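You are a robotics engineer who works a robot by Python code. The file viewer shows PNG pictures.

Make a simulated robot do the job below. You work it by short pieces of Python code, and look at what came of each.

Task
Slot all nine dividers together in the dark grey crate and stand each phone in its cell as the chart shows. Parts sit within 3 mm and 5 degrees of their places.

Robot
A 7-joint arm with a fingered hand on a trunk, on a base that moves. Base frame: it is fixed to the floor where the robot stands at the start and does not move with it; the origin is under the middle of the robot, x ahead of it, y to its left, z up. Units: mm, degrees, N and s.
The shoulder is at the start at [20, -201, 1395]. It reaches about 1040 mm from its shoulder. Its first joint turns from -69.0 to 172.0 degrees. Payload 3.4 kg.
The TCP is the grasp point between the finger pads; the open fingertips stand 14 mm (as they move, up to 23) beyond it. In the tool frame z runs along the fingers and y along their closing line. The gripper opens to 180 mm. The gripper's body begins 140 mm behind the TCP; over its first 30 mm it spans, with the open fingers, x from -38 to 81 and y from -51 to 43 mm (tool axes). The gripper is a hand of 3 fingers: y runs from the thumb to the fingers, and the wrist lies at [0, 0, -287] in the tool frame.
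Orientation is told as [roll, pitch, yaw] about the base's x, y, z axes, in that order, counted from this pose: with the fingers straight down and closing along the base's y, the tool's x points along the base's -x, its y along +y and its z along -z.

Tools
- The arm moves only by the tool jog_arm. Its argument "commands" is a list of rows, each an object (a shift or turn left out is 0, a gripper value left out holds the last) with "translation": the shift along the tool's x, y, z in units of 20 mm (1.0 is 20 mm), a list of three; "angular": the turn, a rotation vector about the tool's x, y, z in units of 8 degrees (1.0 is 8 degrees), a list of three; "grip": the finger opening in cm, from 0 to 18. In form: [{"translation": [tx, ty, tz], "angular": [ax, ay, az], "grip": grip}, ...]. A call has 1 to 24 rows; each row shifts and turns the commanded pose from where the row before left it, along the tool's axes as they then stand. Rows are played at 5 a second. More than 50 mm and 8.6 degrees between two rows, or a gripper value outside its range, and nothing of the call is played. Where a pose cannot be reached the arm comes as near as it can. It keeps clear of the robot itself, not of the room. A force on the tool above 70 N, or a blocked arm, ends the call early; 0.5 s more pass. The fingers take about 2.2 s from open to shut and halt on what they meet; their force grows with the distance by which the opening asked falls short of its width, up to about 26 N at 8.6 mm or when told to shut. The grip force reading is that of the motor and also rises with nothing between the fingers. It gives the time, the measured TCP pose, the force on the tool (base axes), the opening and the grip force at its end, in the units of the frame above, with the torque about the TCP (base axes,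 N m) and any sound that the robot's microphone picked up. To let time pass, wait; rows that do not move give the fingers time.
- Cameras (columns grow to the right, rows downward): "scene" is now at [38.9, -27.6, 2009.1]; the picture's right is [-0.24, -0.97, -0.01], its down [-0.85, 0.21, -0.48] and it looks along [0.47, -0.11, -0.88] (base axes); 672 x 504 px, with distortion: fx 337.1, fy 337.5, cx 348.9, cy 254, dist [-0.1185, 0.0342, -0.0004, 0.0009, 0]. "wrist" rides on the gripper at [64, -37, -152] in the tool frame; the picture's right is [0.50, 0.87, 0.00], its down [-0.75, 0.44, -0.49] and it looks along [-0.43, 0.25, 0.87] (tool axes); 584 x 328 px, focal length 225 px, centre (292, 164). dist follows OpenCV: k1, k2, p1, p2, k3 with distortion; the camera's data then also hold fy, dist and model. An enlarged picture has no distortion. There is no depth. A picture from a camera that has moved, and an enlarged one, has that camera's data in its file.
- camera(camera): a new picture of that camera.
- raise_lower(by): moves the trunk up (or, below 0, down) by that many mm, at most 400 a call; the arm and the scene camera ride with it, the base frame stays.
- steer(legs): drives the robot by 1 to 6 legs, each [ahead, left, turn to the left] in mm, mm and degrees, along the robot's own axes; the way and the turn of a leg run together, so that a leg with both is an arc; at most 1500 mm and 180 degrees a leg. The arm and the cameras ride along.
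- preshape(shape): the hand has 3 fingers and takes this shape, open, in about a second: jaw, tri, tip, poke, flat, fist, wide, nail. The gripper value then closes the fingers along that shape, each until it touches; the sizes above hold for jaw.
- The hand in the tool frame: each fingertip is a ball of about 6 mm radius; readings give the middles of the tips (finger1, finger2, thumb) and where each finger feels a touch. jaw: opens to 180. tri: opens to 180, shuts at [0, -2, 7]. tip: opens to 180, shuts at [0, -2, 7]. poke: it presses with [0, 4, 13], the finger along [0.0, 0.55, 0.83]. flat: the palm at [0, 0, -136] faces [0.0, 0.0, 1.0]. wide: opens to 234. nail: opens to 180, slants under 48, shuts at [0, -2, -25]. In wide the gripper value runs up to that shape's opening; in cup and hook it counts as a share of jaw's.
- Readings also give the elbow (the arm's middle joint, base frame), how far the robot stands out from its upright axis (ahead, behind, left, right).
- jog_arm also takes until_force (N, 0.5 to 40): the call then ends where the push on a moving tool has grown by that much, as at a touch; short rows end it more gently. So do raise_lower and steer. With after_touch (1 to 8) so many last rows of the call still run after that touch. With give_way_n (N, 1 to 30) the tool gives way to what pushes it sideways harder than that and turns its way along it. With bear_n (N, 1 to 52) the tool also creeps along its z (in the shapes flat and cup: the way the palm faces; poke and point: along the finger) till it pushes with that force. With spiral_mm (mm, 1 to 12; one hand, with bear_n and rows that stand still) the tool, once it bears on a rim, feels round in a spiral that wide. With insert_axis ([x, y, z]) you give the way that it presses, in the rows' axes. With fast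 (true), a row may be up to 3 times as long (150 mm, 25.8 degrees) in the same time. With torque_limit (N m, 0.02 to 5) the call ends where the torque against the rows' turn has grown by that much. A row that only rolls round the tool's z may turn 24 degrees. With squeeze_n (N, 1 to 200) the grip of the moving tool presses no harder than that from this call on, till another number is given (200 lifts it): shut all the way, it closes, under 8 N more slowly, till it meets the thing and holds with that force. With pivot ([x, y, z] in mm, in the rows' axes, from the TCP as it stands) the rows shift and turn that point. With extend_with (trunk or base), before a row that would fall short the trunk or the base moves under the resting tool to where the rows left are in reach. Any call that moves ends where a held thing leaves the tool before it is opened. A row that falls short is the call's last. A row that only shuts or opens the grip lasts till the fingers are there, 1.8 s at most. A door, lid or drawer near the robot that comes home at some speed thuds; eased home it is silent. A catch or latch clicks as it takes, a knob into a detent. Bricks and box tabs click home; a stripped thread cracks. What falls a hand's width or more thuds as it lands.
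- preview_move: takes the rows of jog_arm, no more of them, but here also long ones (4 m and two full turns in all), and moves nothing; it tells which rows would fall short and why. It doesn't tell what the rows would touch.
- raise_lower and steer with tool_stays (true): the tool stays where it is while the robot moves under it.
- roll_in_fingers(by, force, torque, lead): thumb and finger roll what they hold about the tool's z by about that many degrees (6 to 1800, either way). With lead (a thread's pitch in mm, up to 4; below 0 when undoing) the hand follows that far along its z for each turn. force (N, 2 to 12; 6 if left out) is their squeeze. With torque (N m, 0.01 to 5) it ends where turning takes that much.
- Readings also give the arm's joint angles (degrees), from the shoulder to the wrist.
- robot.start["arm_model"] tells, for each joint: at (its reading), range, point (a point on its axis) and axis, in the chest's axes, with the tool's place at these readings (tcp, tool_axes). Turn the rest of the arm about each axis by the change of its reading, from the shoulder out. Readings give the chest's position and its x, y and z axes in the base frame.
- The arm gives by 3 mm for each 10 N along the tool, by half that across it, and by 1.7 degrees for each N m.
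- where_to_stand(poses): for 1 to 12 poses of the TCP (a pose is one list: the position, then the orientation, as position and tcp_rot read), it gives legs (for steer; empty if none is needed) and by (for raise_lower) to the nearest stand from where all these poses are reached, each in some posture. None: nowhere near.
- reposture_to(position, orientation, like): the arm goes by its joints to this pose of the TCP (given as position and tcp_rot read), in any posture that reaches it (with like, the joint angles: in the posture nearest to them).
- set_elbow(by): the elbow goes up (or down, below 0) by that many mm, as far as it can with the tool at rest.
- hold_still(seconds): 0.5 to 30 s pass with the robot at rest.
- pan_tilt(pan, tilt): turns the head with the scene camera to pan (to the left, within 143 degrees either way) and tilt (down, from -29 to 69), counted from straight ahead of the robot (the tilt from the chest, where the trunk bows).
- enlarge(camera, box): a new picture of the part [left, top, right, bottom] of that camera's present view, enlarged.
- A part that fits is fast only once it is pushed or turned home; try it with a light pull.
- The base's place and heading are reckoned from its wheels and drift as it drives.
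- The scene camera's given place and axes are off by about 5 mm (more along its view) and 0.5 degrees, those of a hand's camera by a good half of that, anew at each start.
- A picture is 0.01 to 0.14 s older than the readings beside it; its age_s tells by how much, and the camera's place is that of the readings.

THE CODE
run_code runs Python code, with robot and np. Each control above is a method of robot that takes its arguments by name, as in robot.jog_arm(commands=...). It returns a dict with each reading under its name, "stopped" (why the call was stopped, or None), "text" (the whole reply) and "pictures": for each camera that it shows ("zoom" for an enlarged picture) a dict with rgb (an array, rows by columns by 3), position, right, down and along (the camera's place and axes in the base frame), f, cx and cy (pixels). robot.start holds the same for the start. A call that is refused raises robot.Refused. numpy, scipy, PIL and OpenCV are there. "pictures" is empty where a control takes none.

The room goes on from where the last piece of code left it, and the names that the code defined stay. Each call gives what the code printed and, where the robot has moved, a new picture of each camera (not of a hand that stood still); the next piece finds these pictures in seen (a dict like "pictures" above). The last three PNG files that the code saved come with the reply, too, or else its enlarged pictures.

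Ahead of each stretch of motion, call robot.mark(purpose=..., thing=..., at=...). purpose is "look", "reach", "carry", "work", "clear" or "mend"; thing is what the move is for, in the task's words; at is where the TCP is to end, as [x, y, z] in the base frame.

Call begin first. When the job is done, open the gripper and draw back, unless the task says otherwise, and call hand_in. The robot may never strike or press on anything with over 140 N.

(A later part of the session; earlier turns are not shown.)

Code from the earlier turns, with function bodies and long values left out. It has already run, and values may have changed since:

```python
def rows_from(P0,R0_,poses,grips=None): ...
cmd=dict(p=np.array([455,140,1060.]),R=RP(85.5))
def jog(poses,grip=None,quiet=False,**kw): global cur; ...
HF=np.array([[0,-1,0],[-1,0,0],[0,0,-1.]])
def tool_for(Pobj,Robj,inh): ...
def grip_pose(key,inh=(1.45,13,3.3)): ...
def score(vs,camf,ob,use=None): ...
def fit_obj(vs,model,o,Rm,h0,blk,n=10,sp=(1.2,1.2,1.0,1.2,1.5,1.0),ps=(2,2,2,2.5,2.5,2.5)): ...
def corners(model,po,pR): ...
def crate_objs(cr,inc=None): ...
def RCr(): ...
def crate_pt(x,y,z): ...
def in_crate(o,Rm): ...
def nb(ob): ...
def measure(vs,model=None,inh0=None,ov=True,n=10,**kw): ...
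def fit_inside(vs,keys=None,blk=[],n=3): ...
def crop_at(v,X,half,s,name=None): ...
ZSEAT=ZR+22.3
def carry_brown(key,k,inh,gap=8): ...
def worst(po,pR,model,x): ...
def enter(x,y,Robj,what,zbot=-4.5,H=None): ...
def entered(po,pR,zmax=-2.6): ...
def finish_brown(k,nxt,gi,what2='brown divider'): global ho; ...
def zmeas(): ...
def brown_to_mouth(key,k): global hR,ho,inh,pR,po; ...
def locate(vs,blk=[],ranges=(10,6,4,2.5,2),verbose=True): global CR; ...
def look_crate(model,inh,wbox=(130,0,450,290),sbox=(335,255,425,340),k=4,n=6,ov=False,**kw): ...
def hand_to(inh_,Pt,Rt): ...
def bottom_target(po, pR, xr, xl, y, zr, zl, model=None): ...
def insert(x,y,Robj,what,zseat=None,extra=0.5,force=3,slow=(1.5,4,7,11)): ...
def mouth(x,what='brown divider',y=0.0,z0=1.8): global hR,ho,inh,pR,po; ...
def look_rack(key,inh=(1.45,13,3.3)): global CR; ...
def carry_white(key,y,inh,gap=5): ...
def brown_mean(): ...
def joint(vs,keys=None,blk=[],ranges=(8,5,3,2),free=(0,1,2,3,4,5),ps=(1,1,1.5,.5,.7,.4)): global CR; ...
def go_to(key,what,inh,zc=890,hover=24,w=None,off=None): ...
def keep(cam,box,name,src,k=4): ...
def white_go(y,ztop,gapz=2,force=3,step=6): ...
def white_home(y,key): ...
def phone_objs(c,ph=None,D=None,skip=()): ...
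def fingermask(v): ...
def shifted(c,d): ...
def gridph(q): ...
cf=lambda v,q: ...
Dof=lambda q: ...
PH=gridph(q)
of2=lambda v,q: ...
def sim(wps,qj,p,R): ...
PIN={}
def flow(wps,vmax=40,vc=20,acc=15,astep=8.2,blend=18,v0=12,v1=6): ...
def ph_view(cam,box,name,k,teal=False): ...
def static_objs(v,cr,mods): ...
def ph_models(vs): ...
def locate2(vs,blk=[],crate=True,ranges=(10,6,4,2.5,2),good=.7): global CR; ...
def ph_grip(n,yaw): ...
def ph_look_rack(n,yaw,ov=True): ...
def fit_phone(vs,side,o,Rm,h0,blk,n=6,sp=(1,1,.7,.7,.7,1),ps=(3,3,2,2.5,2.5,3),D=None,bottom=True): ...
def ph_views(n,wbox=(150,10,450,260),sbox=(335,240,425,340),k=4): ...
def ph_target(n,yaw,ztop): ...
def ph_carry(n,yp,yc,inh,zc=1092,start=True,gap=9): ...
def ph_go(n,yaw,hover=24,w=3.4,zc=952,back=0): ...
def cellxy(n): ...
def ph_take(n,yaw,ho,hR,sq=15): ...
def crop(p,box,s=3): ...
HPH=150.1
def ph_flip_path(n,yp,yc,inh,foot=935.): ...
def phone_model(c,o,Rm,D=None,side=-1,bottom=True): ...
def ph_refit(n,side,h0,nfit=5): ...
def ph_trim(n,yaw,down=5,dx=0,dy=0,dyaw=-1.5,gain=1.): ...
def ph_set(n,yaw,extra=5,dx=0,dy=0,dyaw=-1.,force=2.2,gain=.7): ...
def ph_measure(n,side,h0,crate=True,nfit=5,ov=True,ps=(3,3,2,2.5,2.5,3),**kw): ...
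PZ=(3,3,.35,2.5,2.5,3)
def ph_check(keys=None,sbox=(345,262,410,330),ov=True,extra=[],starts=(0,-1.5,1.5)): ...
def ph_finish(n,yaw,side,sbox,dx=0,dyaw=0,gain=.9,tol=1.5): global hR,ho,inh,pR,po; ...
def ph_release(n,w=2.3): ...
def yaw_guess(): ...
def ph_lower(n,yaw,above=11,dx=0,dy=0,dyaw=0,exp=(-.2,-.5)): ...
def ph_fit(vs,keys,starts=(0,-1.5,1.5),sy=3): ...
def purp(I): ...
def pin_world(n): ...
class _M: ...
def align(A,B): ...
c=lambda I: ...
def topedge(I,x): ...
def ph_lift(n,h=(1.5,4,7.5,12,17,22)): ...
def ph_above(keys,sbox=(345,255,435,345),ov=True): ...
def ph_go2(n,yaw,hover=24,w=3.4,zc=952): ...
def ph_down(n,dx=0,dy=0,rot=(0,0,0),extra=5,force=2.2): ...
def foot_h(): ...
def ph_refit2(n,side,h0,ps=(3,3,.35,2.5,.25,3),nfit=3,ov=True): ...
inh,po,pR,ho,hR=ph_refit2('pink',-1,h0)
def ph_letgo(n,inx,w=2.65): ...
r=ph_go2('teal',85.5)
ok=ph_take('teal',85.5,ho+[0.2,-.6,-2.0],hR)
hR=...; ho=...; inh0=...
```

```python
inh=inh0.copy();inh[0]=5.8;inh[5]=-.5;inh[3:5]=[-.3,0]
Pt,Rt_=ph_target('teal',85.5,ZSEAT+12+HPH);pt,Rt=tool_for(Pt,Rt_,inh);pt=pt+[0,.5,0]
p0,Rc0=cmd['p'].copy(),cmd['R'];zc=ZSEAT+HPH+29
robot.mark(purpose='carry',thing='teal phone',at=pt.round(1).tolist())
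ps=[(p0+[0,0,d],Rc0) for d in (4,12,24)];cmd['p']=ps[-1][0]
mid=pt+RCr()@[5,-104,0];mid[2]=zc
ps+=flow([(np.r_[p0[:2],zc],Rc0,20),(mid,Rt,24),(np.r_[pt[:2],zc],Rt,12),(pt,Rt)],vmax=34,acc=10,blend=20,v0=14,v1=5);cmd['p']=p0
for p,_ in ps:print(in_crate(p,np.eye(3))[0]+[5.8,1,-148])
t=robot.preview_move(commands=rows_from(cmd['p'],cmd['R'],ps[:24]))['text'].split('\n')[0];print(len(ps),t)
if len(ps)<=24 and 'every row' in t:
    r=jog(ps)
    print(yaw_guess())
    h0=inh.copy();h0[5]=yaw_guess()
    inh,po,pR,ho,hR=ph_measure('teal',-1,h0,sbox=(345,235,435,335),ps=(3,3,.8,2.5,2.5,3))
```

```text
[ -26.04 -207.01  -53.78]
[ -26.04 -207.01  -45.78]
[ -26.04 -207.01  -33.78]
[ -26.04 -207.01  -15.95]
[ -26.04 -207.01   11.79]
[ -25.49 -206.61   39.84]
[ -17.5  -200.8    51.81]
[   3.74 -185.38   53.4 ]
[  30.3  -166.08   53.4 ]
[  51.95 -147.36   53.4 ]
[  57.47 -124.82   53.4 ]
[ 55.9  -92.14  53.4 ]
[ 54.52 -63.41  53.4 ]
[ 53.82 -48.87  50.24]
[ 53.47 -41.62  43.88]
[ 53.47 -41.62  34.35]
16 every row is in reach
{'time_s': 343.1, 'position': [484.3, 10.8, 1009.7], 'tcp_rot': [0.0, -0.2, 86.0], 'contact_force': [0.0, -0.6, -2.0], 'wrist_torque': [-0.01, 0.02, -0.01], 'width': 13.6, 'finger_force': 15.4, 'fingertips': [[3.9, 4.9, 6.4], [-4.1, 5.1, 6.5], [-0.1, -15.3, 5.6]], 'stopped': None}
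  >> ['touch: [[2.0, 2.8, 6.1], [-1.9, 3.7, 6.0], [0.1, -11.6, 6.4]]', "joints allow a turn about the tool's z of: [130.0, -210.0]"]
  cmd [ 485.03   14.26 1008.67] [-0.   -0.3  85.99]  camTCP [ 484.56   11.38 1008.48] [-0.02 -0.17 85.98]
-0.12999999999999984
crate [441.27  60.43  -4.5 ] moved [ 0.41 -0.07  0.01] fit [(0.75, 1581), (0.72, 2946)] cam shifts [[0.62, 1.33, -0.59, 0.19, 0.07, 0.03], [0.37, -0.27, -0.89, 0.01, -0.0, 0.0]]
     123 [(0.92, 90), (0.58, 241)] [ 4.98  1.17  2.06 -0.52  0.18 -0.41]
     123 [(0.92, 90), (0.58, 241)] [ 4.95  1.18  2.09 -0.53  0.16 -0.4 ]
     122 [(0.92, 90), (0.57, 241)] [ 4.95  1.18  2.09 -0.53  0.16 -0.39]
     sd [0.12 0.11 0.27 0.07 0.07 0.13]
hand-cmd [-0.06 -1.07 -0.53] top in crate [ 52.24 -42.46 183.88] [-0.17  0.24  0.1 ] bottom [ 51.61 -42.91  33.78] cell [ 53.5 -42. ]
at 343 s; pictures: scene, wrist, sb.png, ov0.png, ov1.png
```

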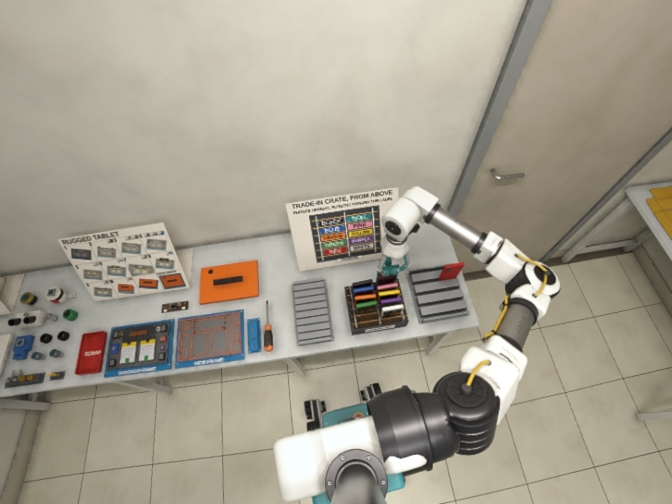

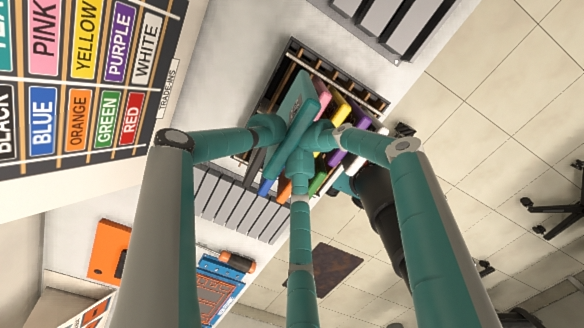

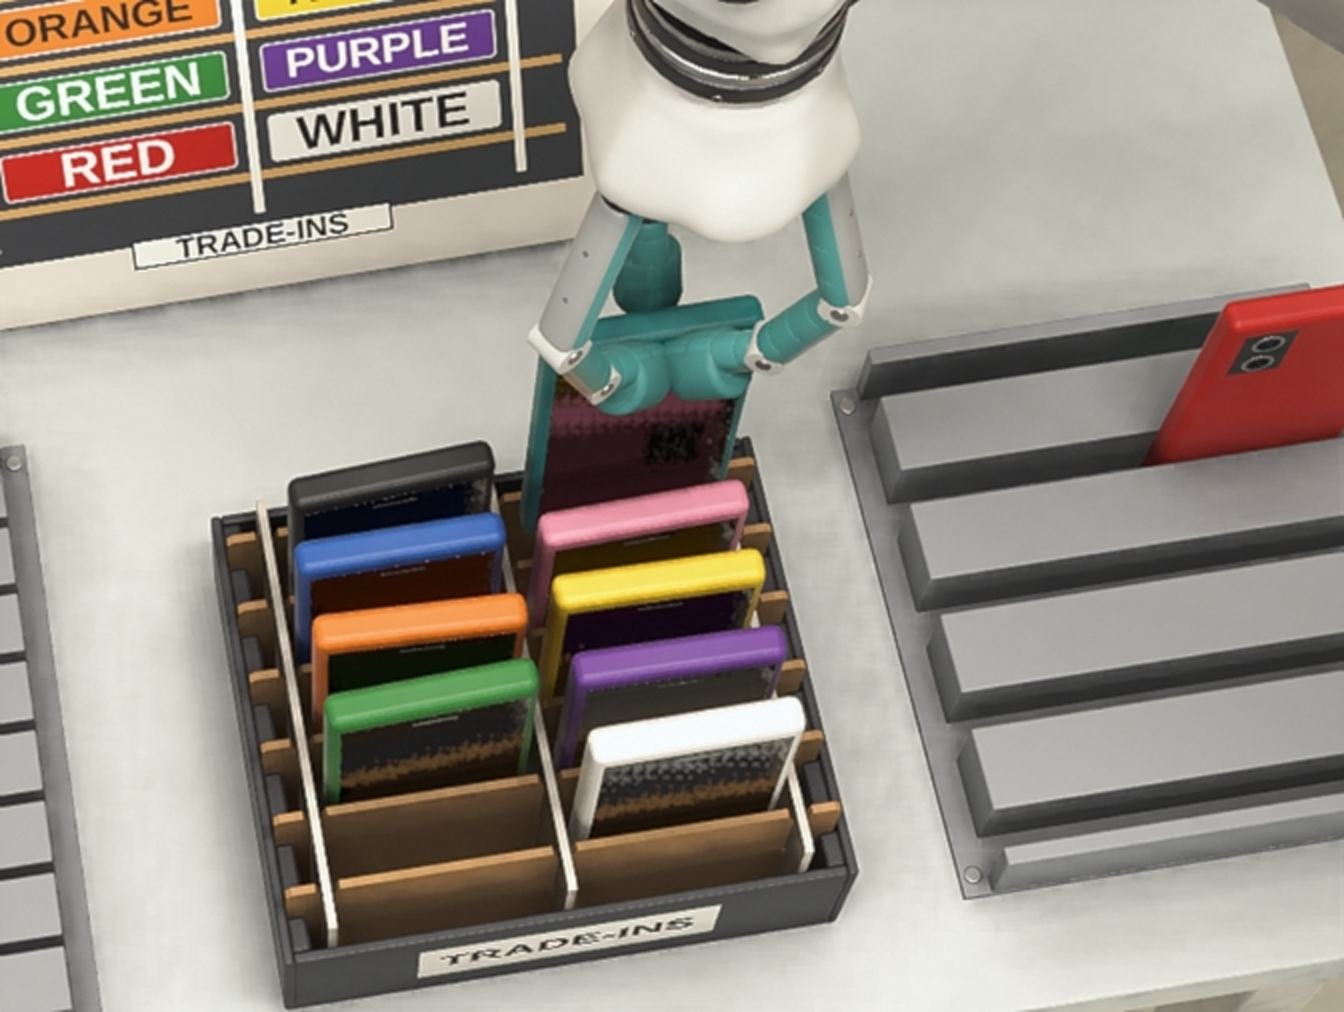

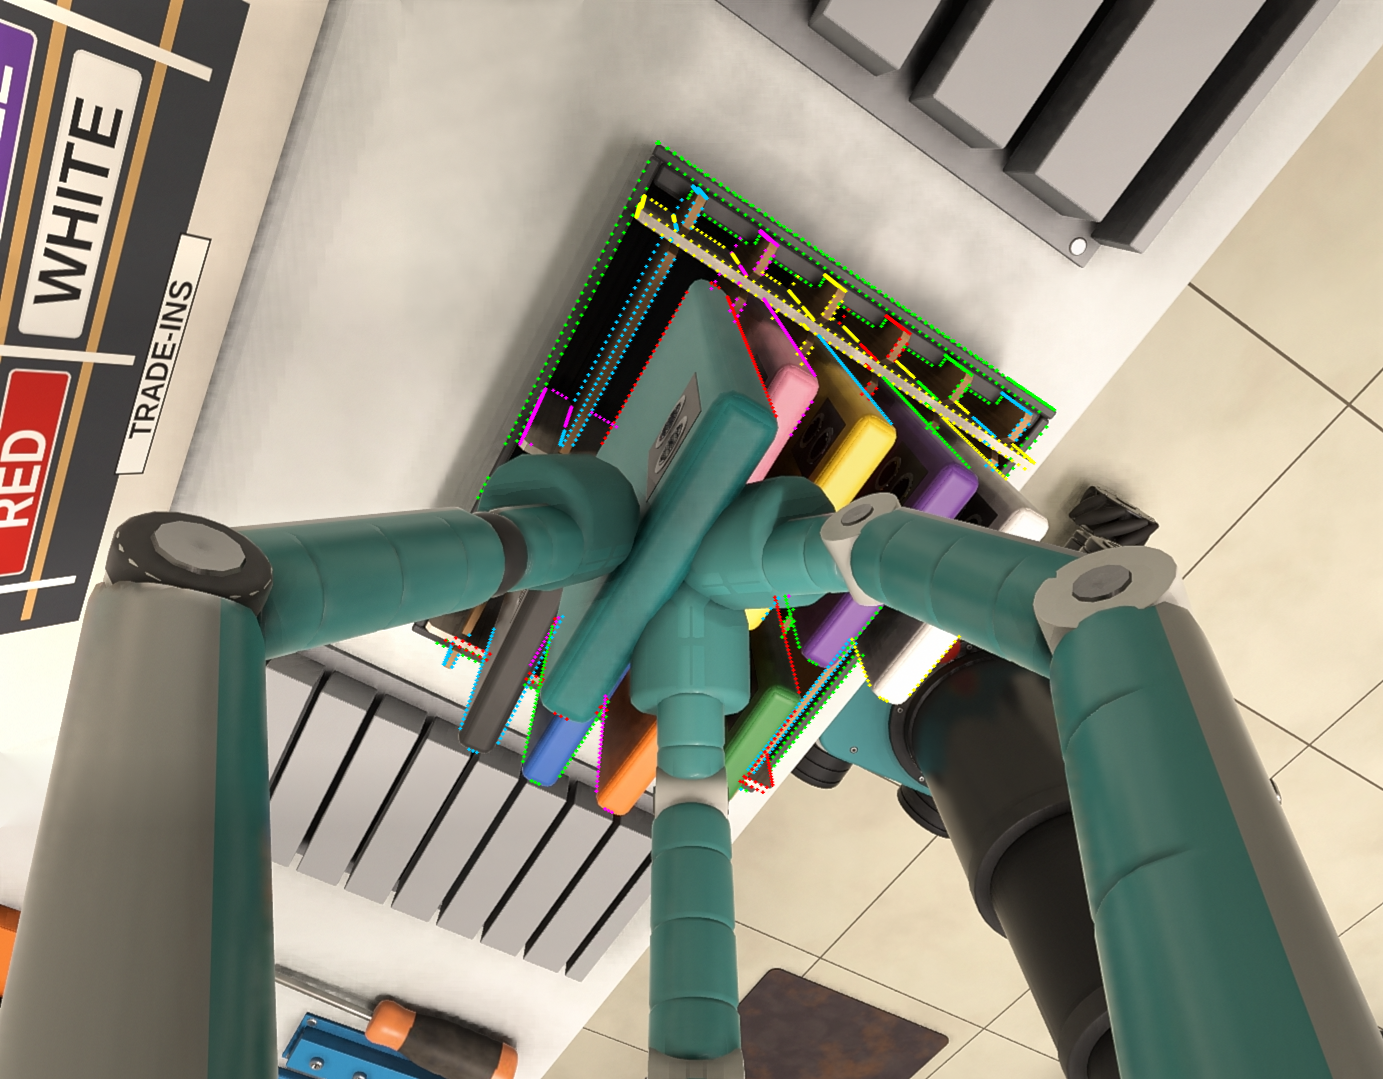

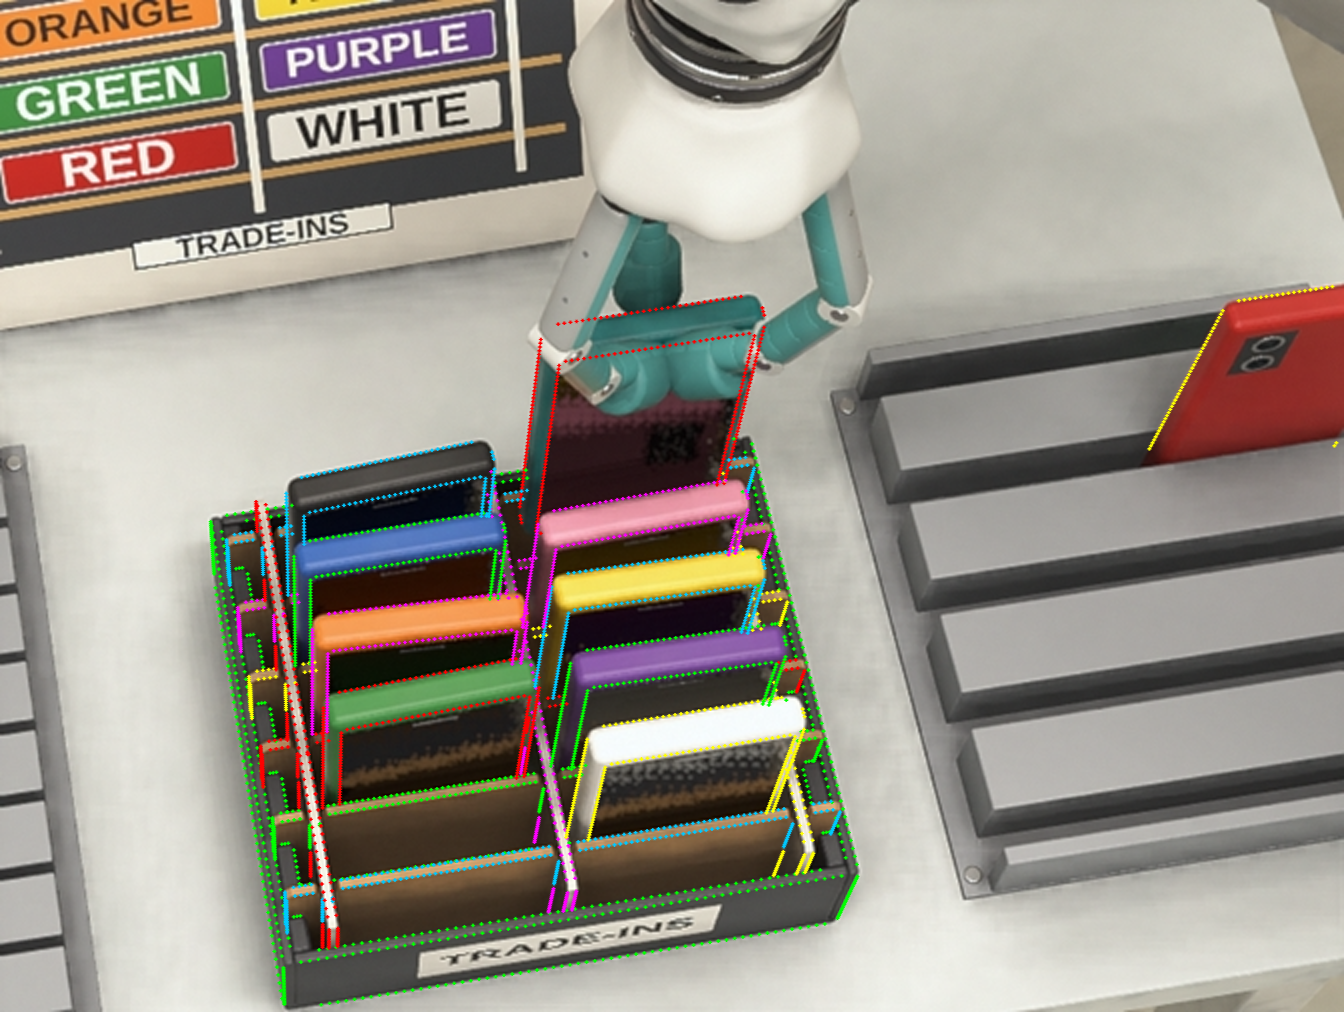

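```python
inhH=inh.copy()
r=ph_lower('teal',85.5,above=11,dx=0.1,dy=0,dyaw=0,exp=(0.6,-1.2))
print(yaw_guess())
_=ph_measure('teal',-1,inh,sbox=(345,240,435,330),ps=PZ,nfit=1,ov=False)
inh,po,pR,ho,hR=ph_refit2('teal',-1,inhH)
```

```text
shift [ 0.94  0.46 -0.02] [-0.24 -0.47 85.89] 79.50461208821207
{'time_s': 345.4, 'position': [486.1, 13.6, 930.6], 'tcp_rot': [-0.4, -0.7, 86.0], 'contact_force': [0.1, -0.9, -2.4], 'wrist_torque': [-0.04, 0.05, -0.02], 'width': 13.6, 'finger_force': 15.3, 'fingertips': [[3.9, 4.9, 6.4], [-4.5, 4.5, 5.2], [-0.1, -15.3, 5.6]], 'stopped': None}
  >> ['touch: [[2.3, 2.5, 5.3], [-2.2, 2.9, 5.5], [0.8, -12.1, 5.8]]', "joints allow a turn about the tool's z of: [130.0, -210.0]"]
  cmd [485.97  14.72 929.14] [-0.24 -0.47 85.89]  camTCP [487.4   13.97 930.42] [-0.4  -0.77 86.04]
-0.39000000000000007
crate [441.4  60.4  -4.5] moved [ 0.13 -0.03 -0.  ] fit [(0.73, 1388), (0.69, 2866)] cam shifts [[-0.73, 0.65, -0.36, 0.1, 0.1, -0.03], [0.31, -0.28, -0.91, 0.01, -0.02, 0.0]]
     87 [(0.93, 90), (0.49, 157)] [ 4.91  1.15  2.16 -0.84  0.37 -0.35]
     sd [0.11 0.12 0.2  0.09 0.07 0.13]
hand-cmd [0.47 0.18 1.08] top in crate [ 53.36 -40.67 106.11] [0.02 0.08 0.16] bottom [ 53.14 -40.61 -43.99] cell [ 53.5 -42. ]
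     74 [(0.97, 64), (0.5, 158)] [ 4.88  1.17  2.18 -0.93  0.24 -0.32]
     74 [(0.97, 64), (0.5, 158)] [ 4.88  1.17  2.17 -0.93  0.24 -0.31]
     73 [(0.97, 64), (0.49, 158)] [ 4.87  1.18  2.17 -0.93  0.24 -0.32]
     sd [0.12 0.13 0.2  0.15 0.19 0.14]
top in crate [ 53.32 -40.64 106.13] [-0.07 -0.04  0.19] bottom [ 53.43 -40.82 -43.97] cell [ 53.5 -42. ]
at 345 s; pictures: scene, wrist, sb.png, ov0.png, ov1.png
```

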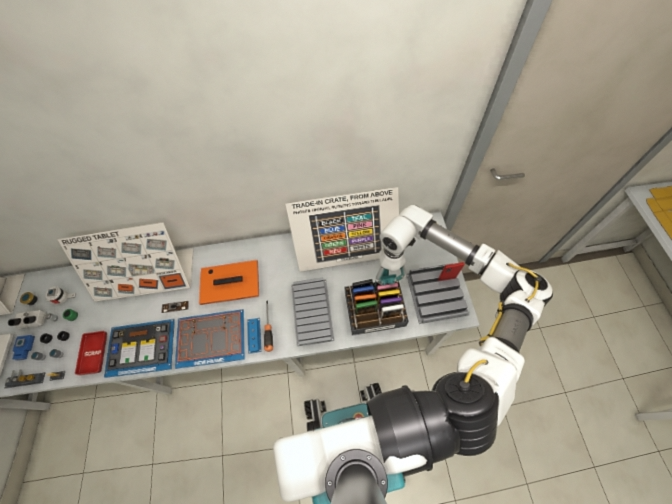

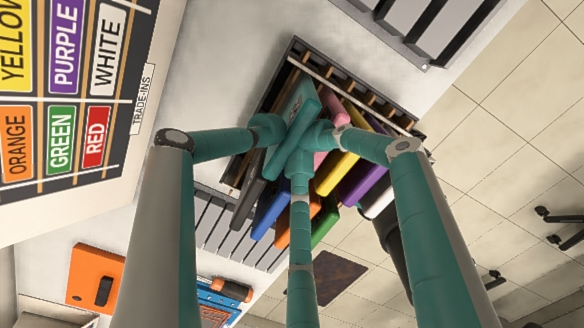

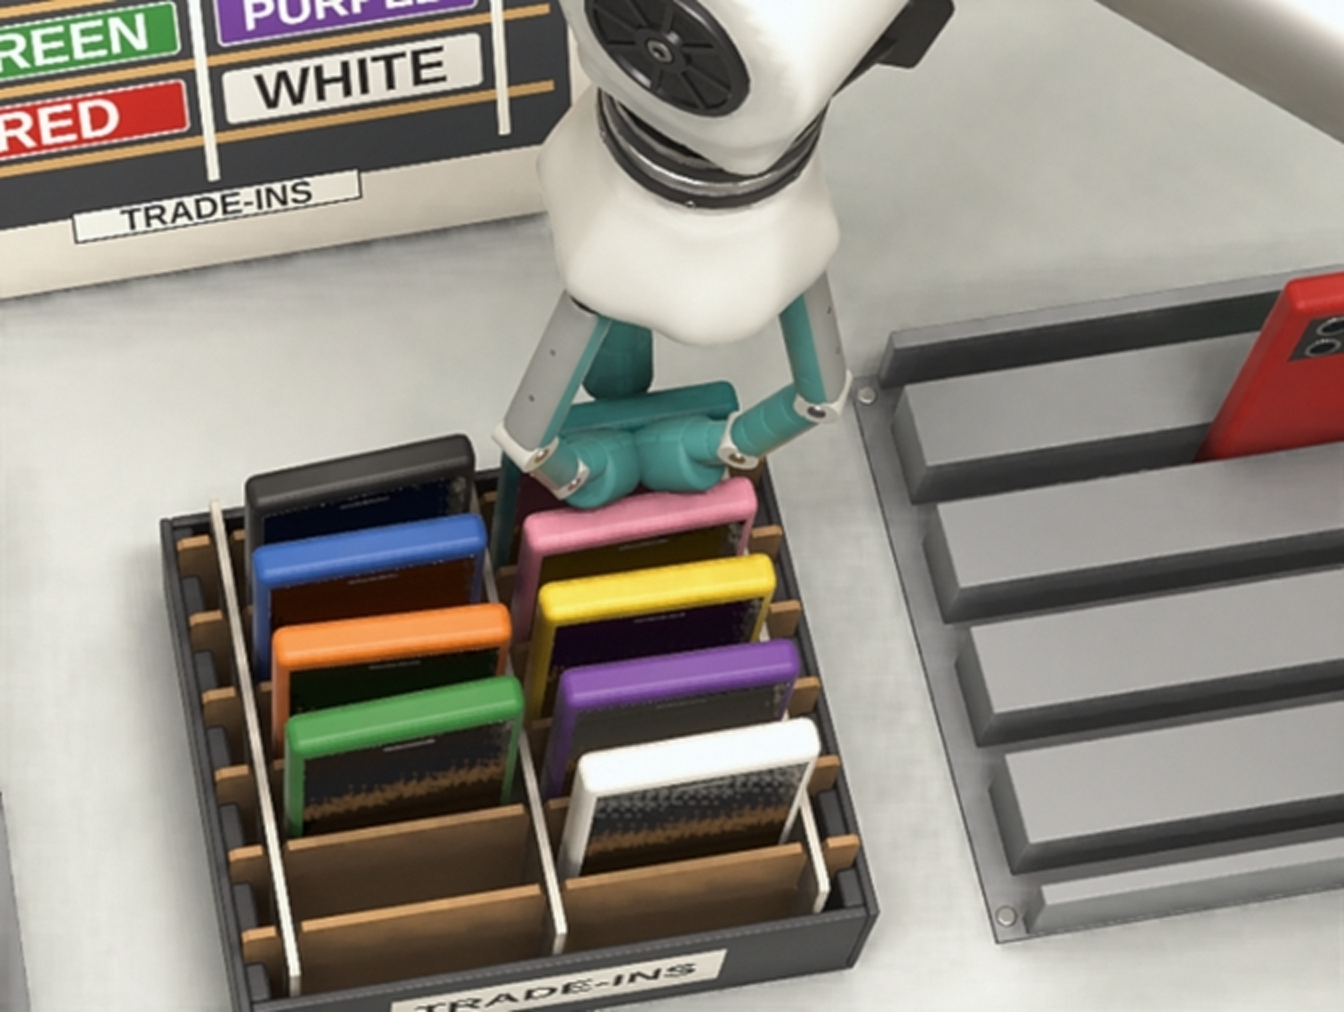

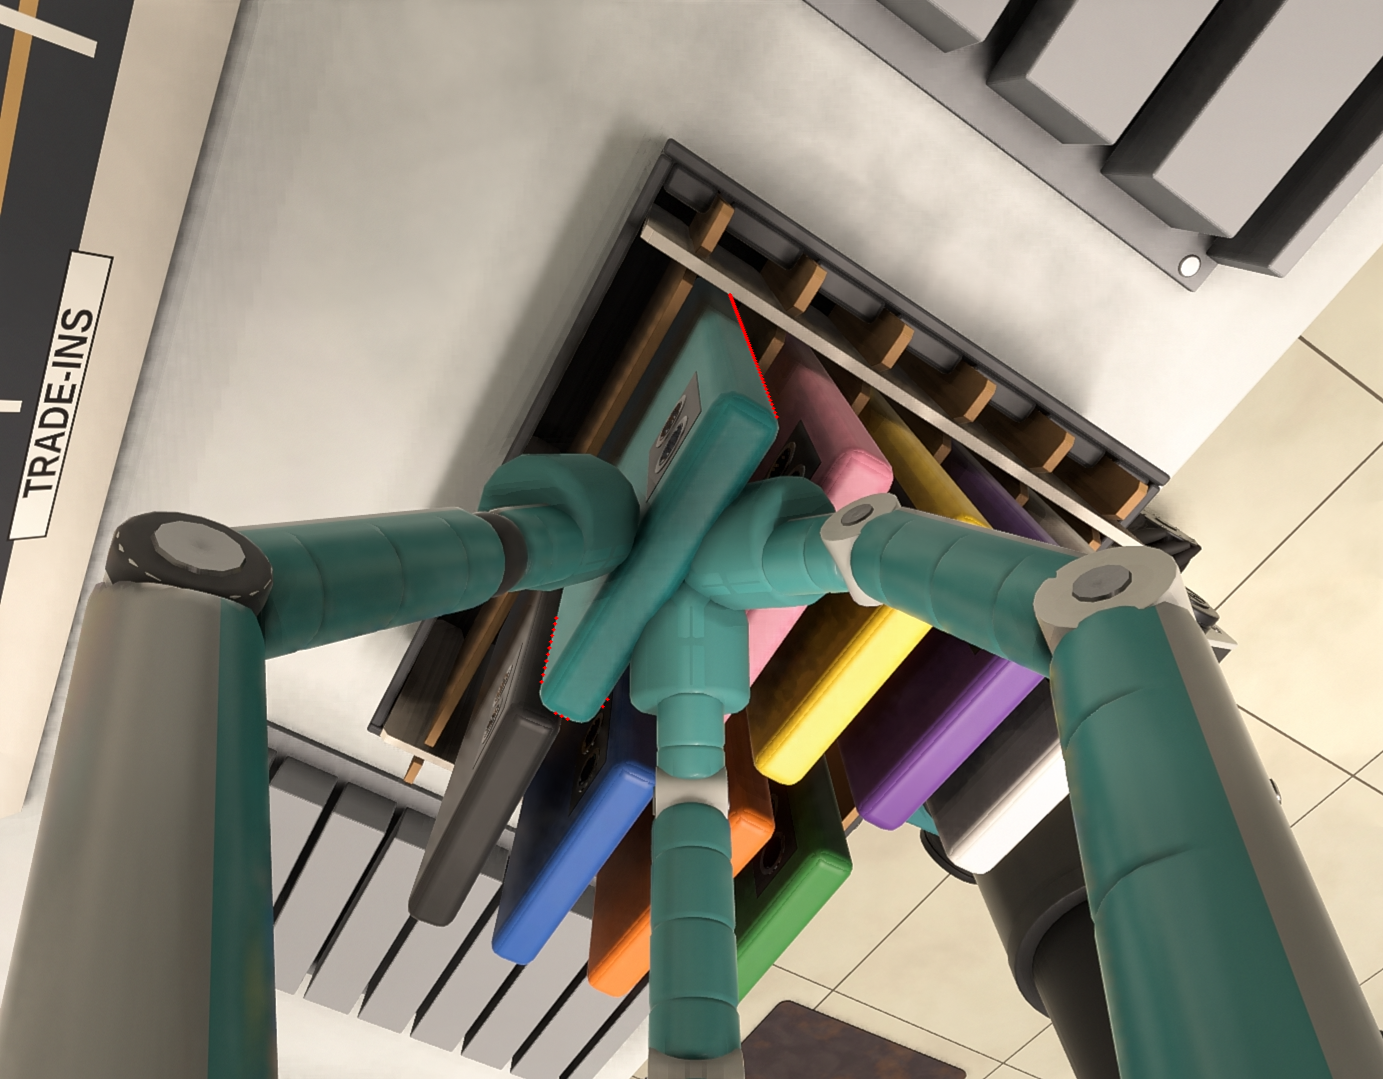

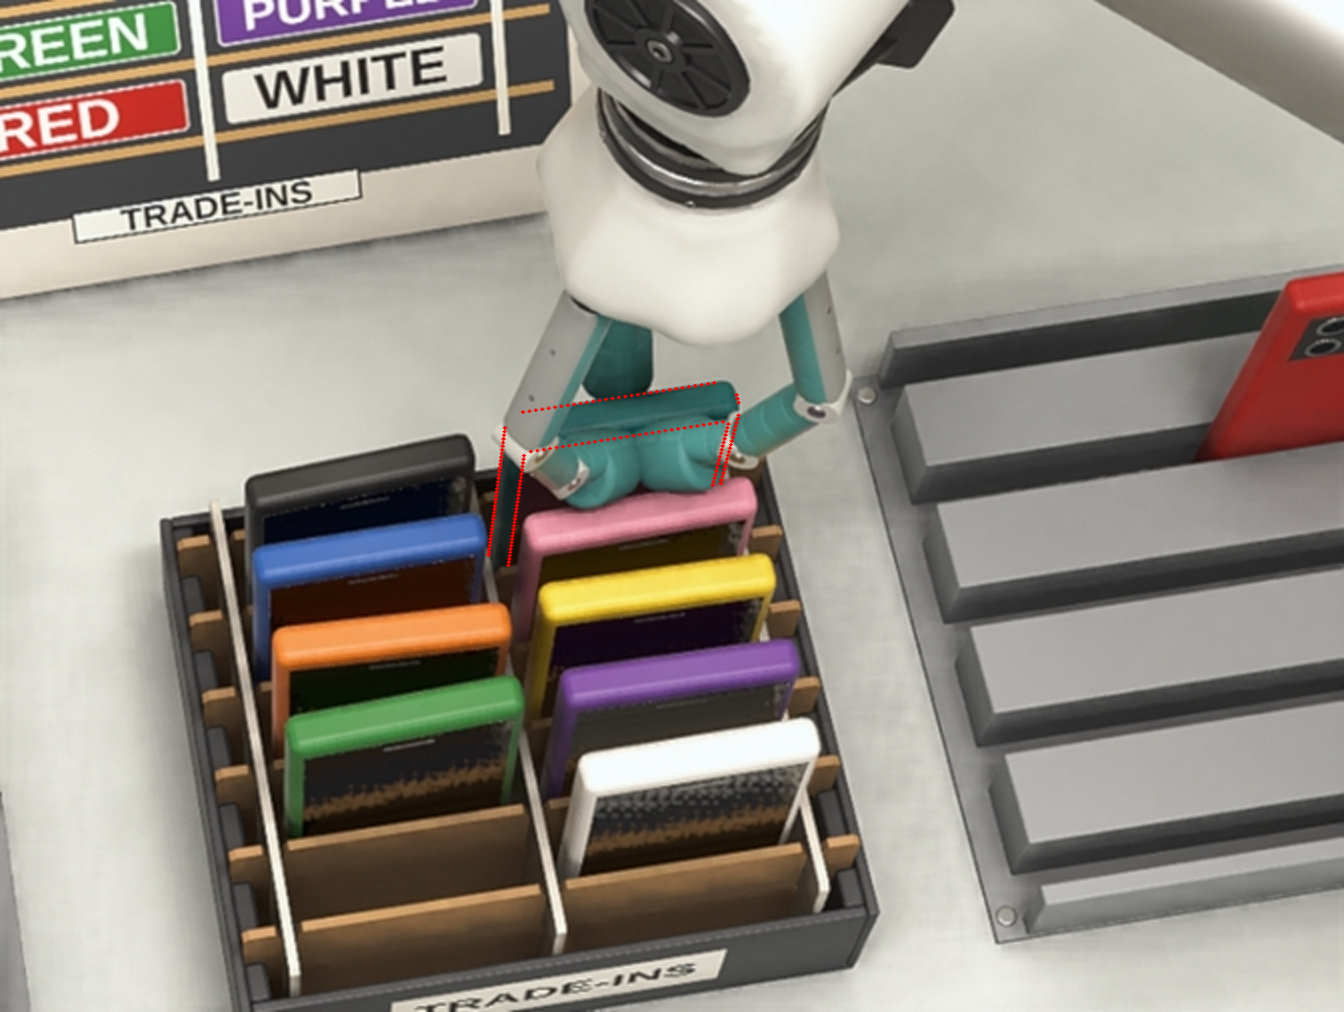

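```python
ok=ph_down('teal',dx=0.2,dy=-1.0)
_=ph_measure('teal',-1,inh,sbox=(345,245,435,335),ps=PZ,nfit=1,ov=False)
inh,po,pR,ho,hR=ph_refit2('teal',-1,inh)
```

```text
shift [ 0.12 -1.01  0.  ] [-0.24 -0.47 85.89] 12.75051746957638
{'time_s': 347.6, 'position': [486.8, 13.2, 917.5], 'tcp_rot': [-0.4, -0.7, 86.0], 'contact_force': [-0.6, -0.2, -1.0], 'wrist_torque': [0.0, 0.02, -0.04], 'width': 13.5, 'finger_force': 15.1, 'fingertips': [[3.7, 5.8, 6.3], [-4.5, 4.5, 5.2], [-0.1, -15.4, 6.8]], 'stopped': "stopped in row 9: the force on the tool changed by as much as was asked; the commanded pose now lies on the row's line, as far along as the tool got"}
  >> ['touch: [[2.4, 2.7, 6.4], [-2.7, 2.9, 5.9], [0.3, -12.2, 7.5]]', "joints allow a turn about the tool's z of: [150.0, -210.0]", "stopped in row 9: the force on the tool changed by as much as was asked; the commanded pose now lies on the row's line, as far along as the tool got"]
  cmd [486.09  13.71 912.14] [-0.24 -0.47 85.89]  camTCP [488.22  12.08 916.92] [-0.43 -0.62 86.  ]
went 13.297919030661546 expected 12.75051746957638
crate [441.32  60.31  -4.5 ] moved [-0.08 -0.09  0.  ] fit [(0.71, 1404), (0.69, 2934)] cam shifts [[-1.31, 1.78, 0.11, 0.11, 0.05, -0.01], [0.32, -0.39, -0.85, 0.01, -0.02, -0.01]]
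     65 [(0.92, 60), (0.5, 142)] [ 5.38  1.1   2.3  -0.59  0.71 -0.66]
     sd [0.15 0.15 0.21 0.23 0.34 0.14]
hand-cmd [ 0.7   0.46 -0.02] top in crate [ 54.3  -41.32  93.23] [ 0.14  0.34 -0.17] bottom [ 53.42 -40.95 -56.87] cell [ 53.5 -42. ]
     62 [(0.91, 59), (0.48, 143)] [ 5.25  1.2   2.36 -0.83  0.36 -0.69]
     62 [(0.91, 59), (0.48, 143)] [ 5.25  1.2   2.36 -0.82  0.36 -0.69]
     61 [(0.91, 59), (0.48, 143)] [ 5.25  1.2   2.36 -0.83  0.36 -0.69]
     sd [0.12 0.13 0.2  0.16 0.2  0.14]
top in crate [ 54.17 -41.22  93.28] [-0.1  -0.01 -0.2 ] bottom [ 54.19 -41.47 -56.82] cell [ 53.5 -42. ]
at 348 s; pictures: scene, wrist, sb.png, ov0.png, ov1.png
```

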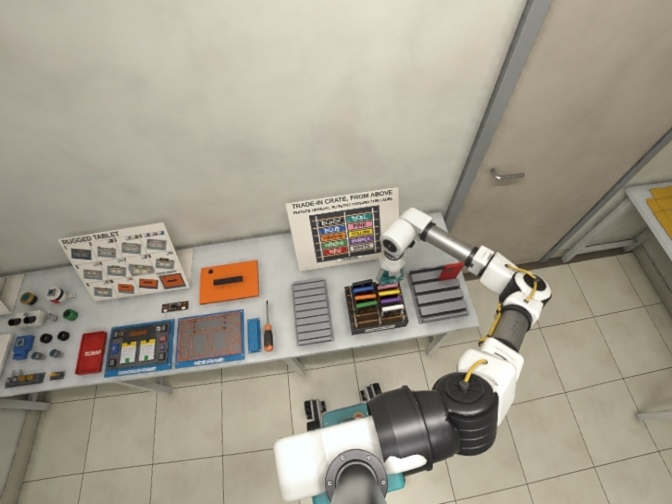

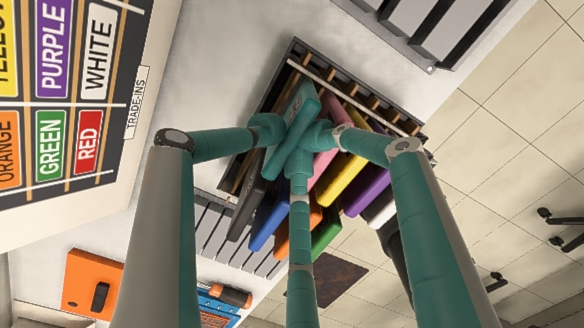

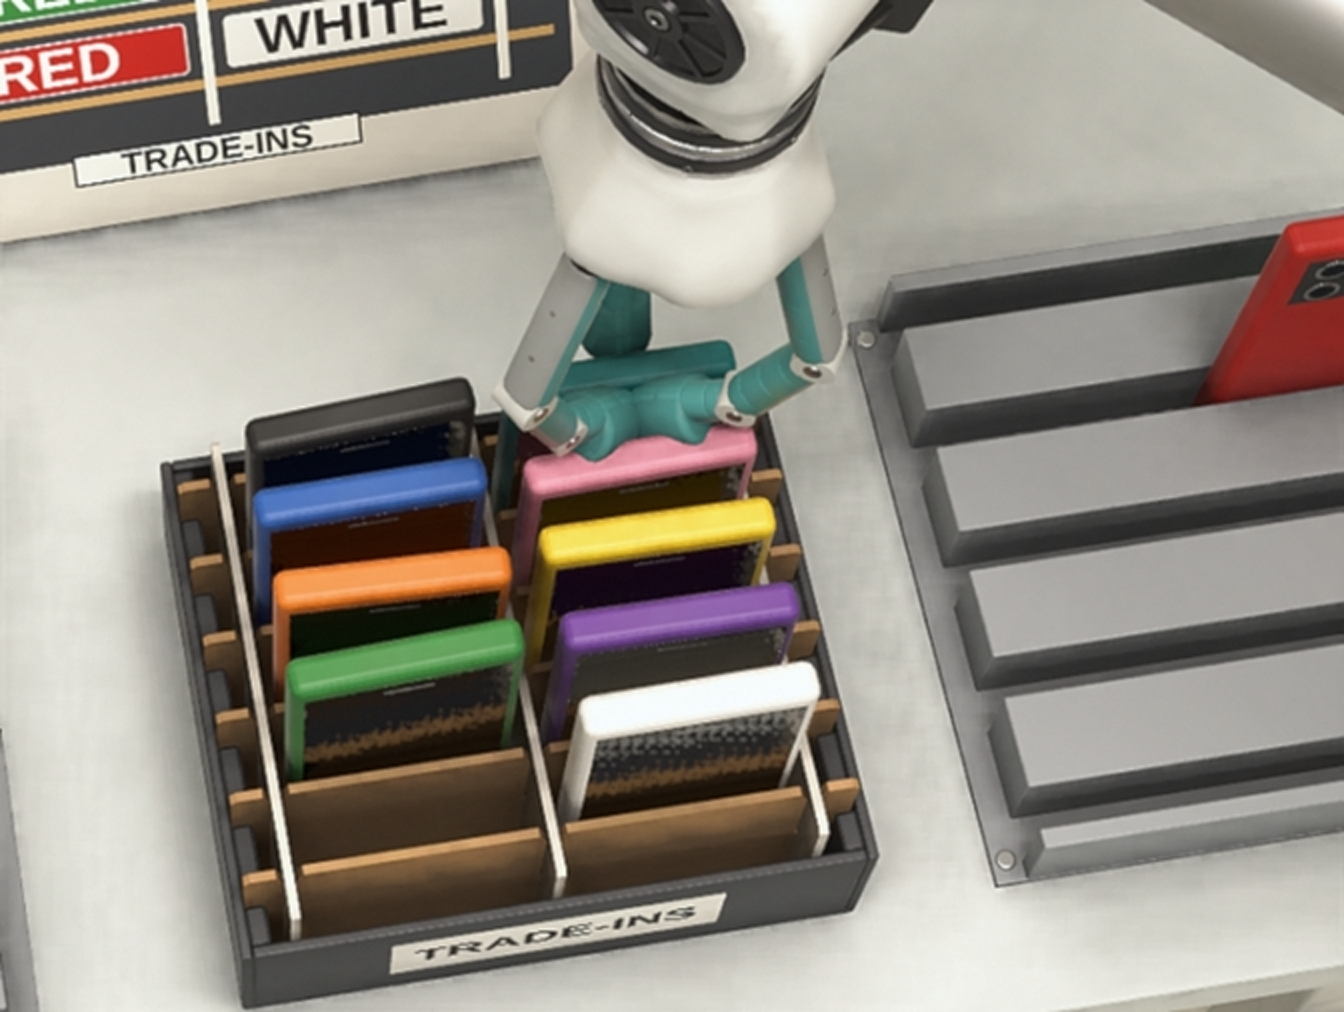

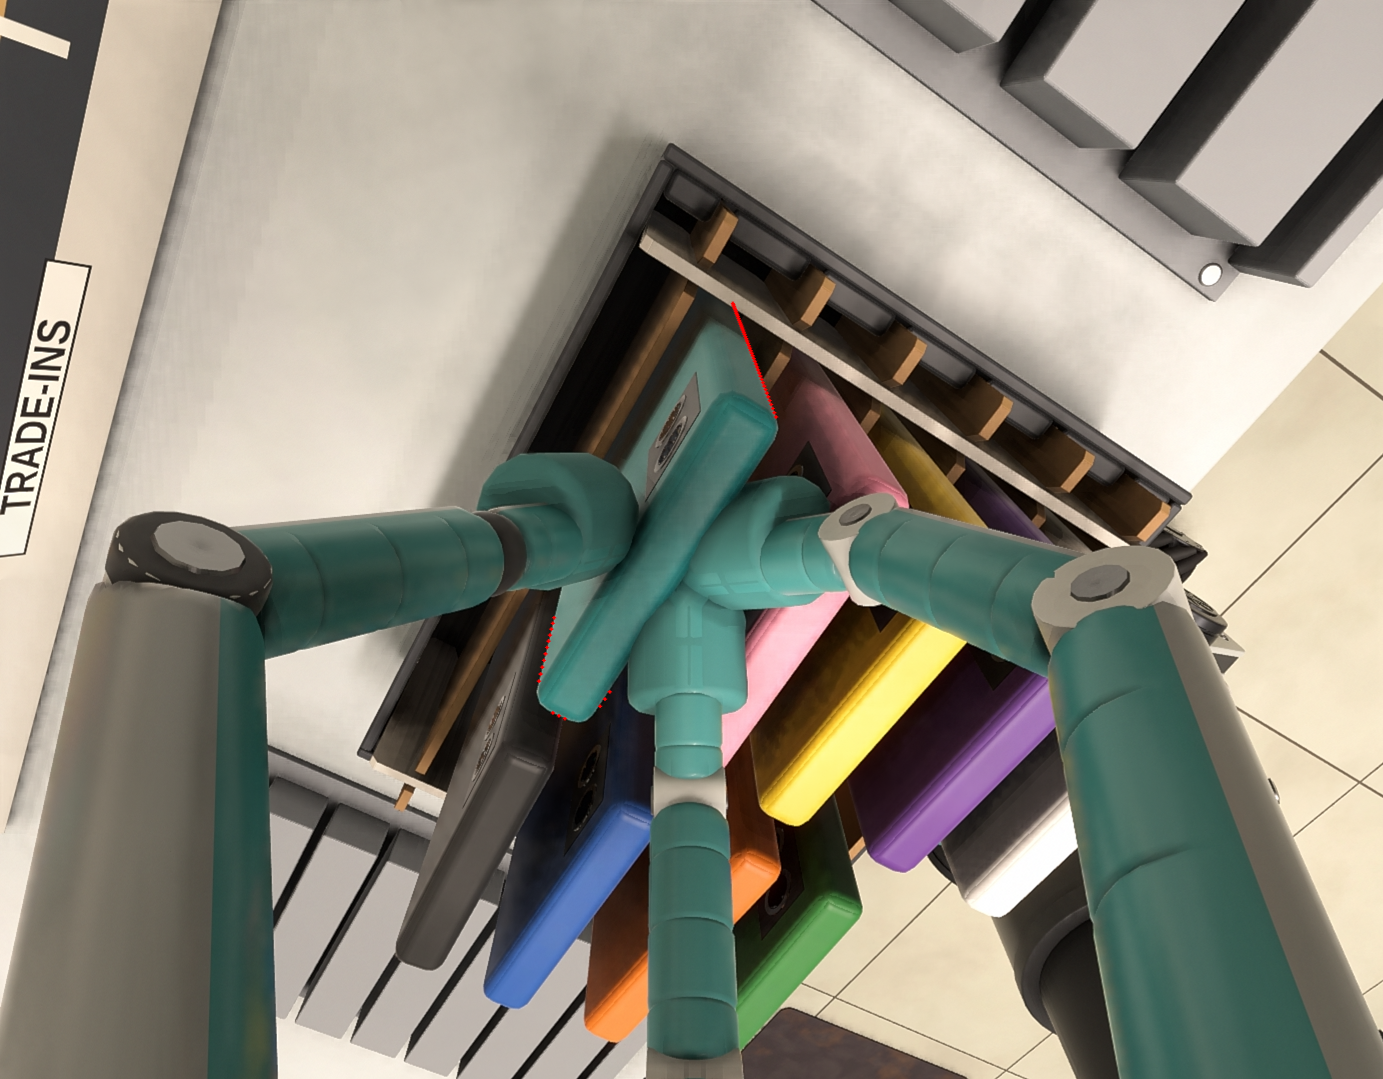

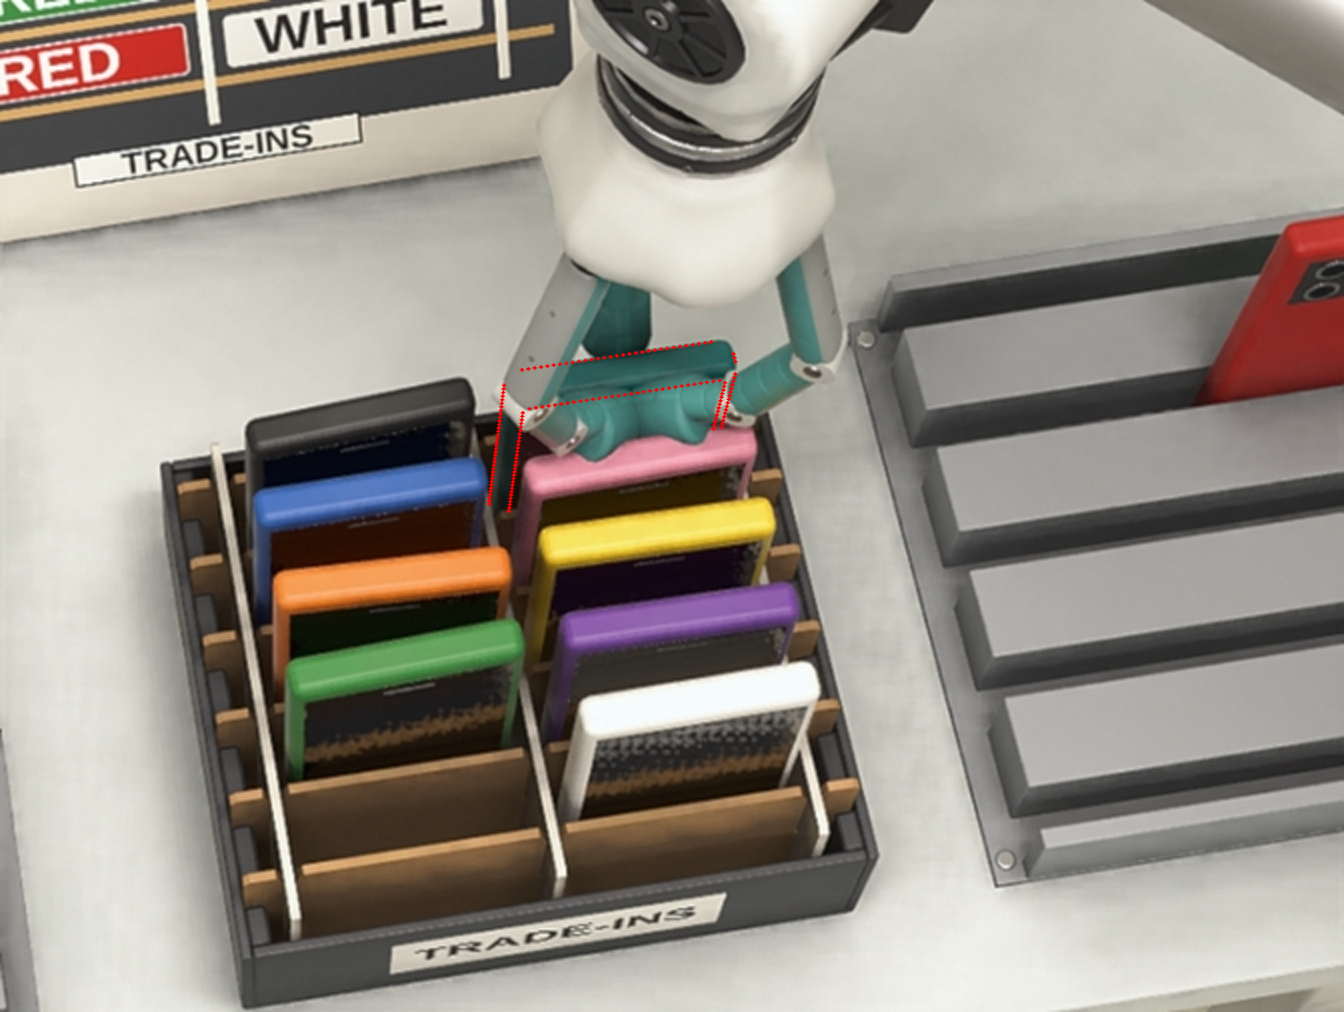

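```python
r=ph_release('teal',w=2.65)
PIN['teal']=np.array([54.1,-41.4,93.3,0,0,-.2])
if 'touch:' not in r['text'] and r['width']>22:
    p0,Rc0=cmd['p'].copy(),cmd['R'];s=(Rc0@HF)@[.8,0,0];s[2]=0
    robot.mark(purpose='clear',thing='teal phone',at=(p0+s+[0,0,22]).round(1).tolist())
    r=jog([(p0+s+[0,0,d],Rc0) for d in (1.2,4,7.5,12,17,22)])
    y=ph_above(['teal','pink'],sbox=(345,245,435,335))
```

```text
{'time_s': 349.0, 'position': [486.1, 13.4, 915.8], 'tcp_rot': [-0.4, -0.7, 86.0], 'contact_force': [-0.5, 0.2, 0.8], 'wrist_torque': [0.01, -0.02, 0.01], 'width': 26.7, 'finger_force': 0.0, 'fingertips': [[16.8, 10.2, 7.5], [-15.7, 10.4, 7.1], [0.6, -20.3, 6.7]], 'stopped': None}
  >> ['mean force: [-0.06, -0.08, 0.08]', "joints allow a turn about the tool's z of: [150.0, -210.0]"]
  cmd [486.09  13.71 917.21] [-0.24 -0.47 85.89]  camTCP [485.84  13.22 917.45] [-0.47 -0.75 86.  ]
{'time_s': 350.7, 'position': [486.9, 11.4, 938.5], 'tcp_rot': [-0.5, -0.7, 86.0], 'contact_force': [-0.1, 0.3, 0.3], 'wrist_torque': [-0.01, 0.0, -0.02], 'width': 26.8, 'finger_force': 0.0, 'fingertips': [[16.8, 10.2, 7.5], [-16.8, 10.2, 7.4], [0.5, -18.6, 7.0]], 'stopped': None}
  >> ["joints allow a turn about the tool's z of: [150.0, -210.0]"]
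  cmd [486.89  13.65 939.21] [-0.24 -0.47 85.89]  camTCP [486.9   13.3  940.02] [-0.45 -0.79 86.08]
crate [441.17  60.47  -4.48] moved [-0.16  0.16  0.01] fit [(0.7, 1533), (0.69, 3093)] cam shifts [[-0.22, -0.07, -1.34, -0.01, 0.04, -0.07], [0.16, -0.32, -0.81, 0.01, -0.02, 0.0]]
teal off centre [0.66 0.54] yaw 0.02 [(34, 0.7), (34, 0.7), (34, 0.7)]
pink off centre [-1.5  0.5] yaw 1.5 [(24, -1.5), (24, -1.5), (17, 0.0)]
teal off centre [0.54 0.71] yaw -0.16 [(56, 0.5), (55, 0.5), (55, 0.5)]
pink off centre [-0.7   0.26] yaw 1.14 [(67, -0.7), (66, -2.6), (65, -1.1)]
at 351 s; pictures: scene, wrist, sb.png, ov0.png, ov1.png
```

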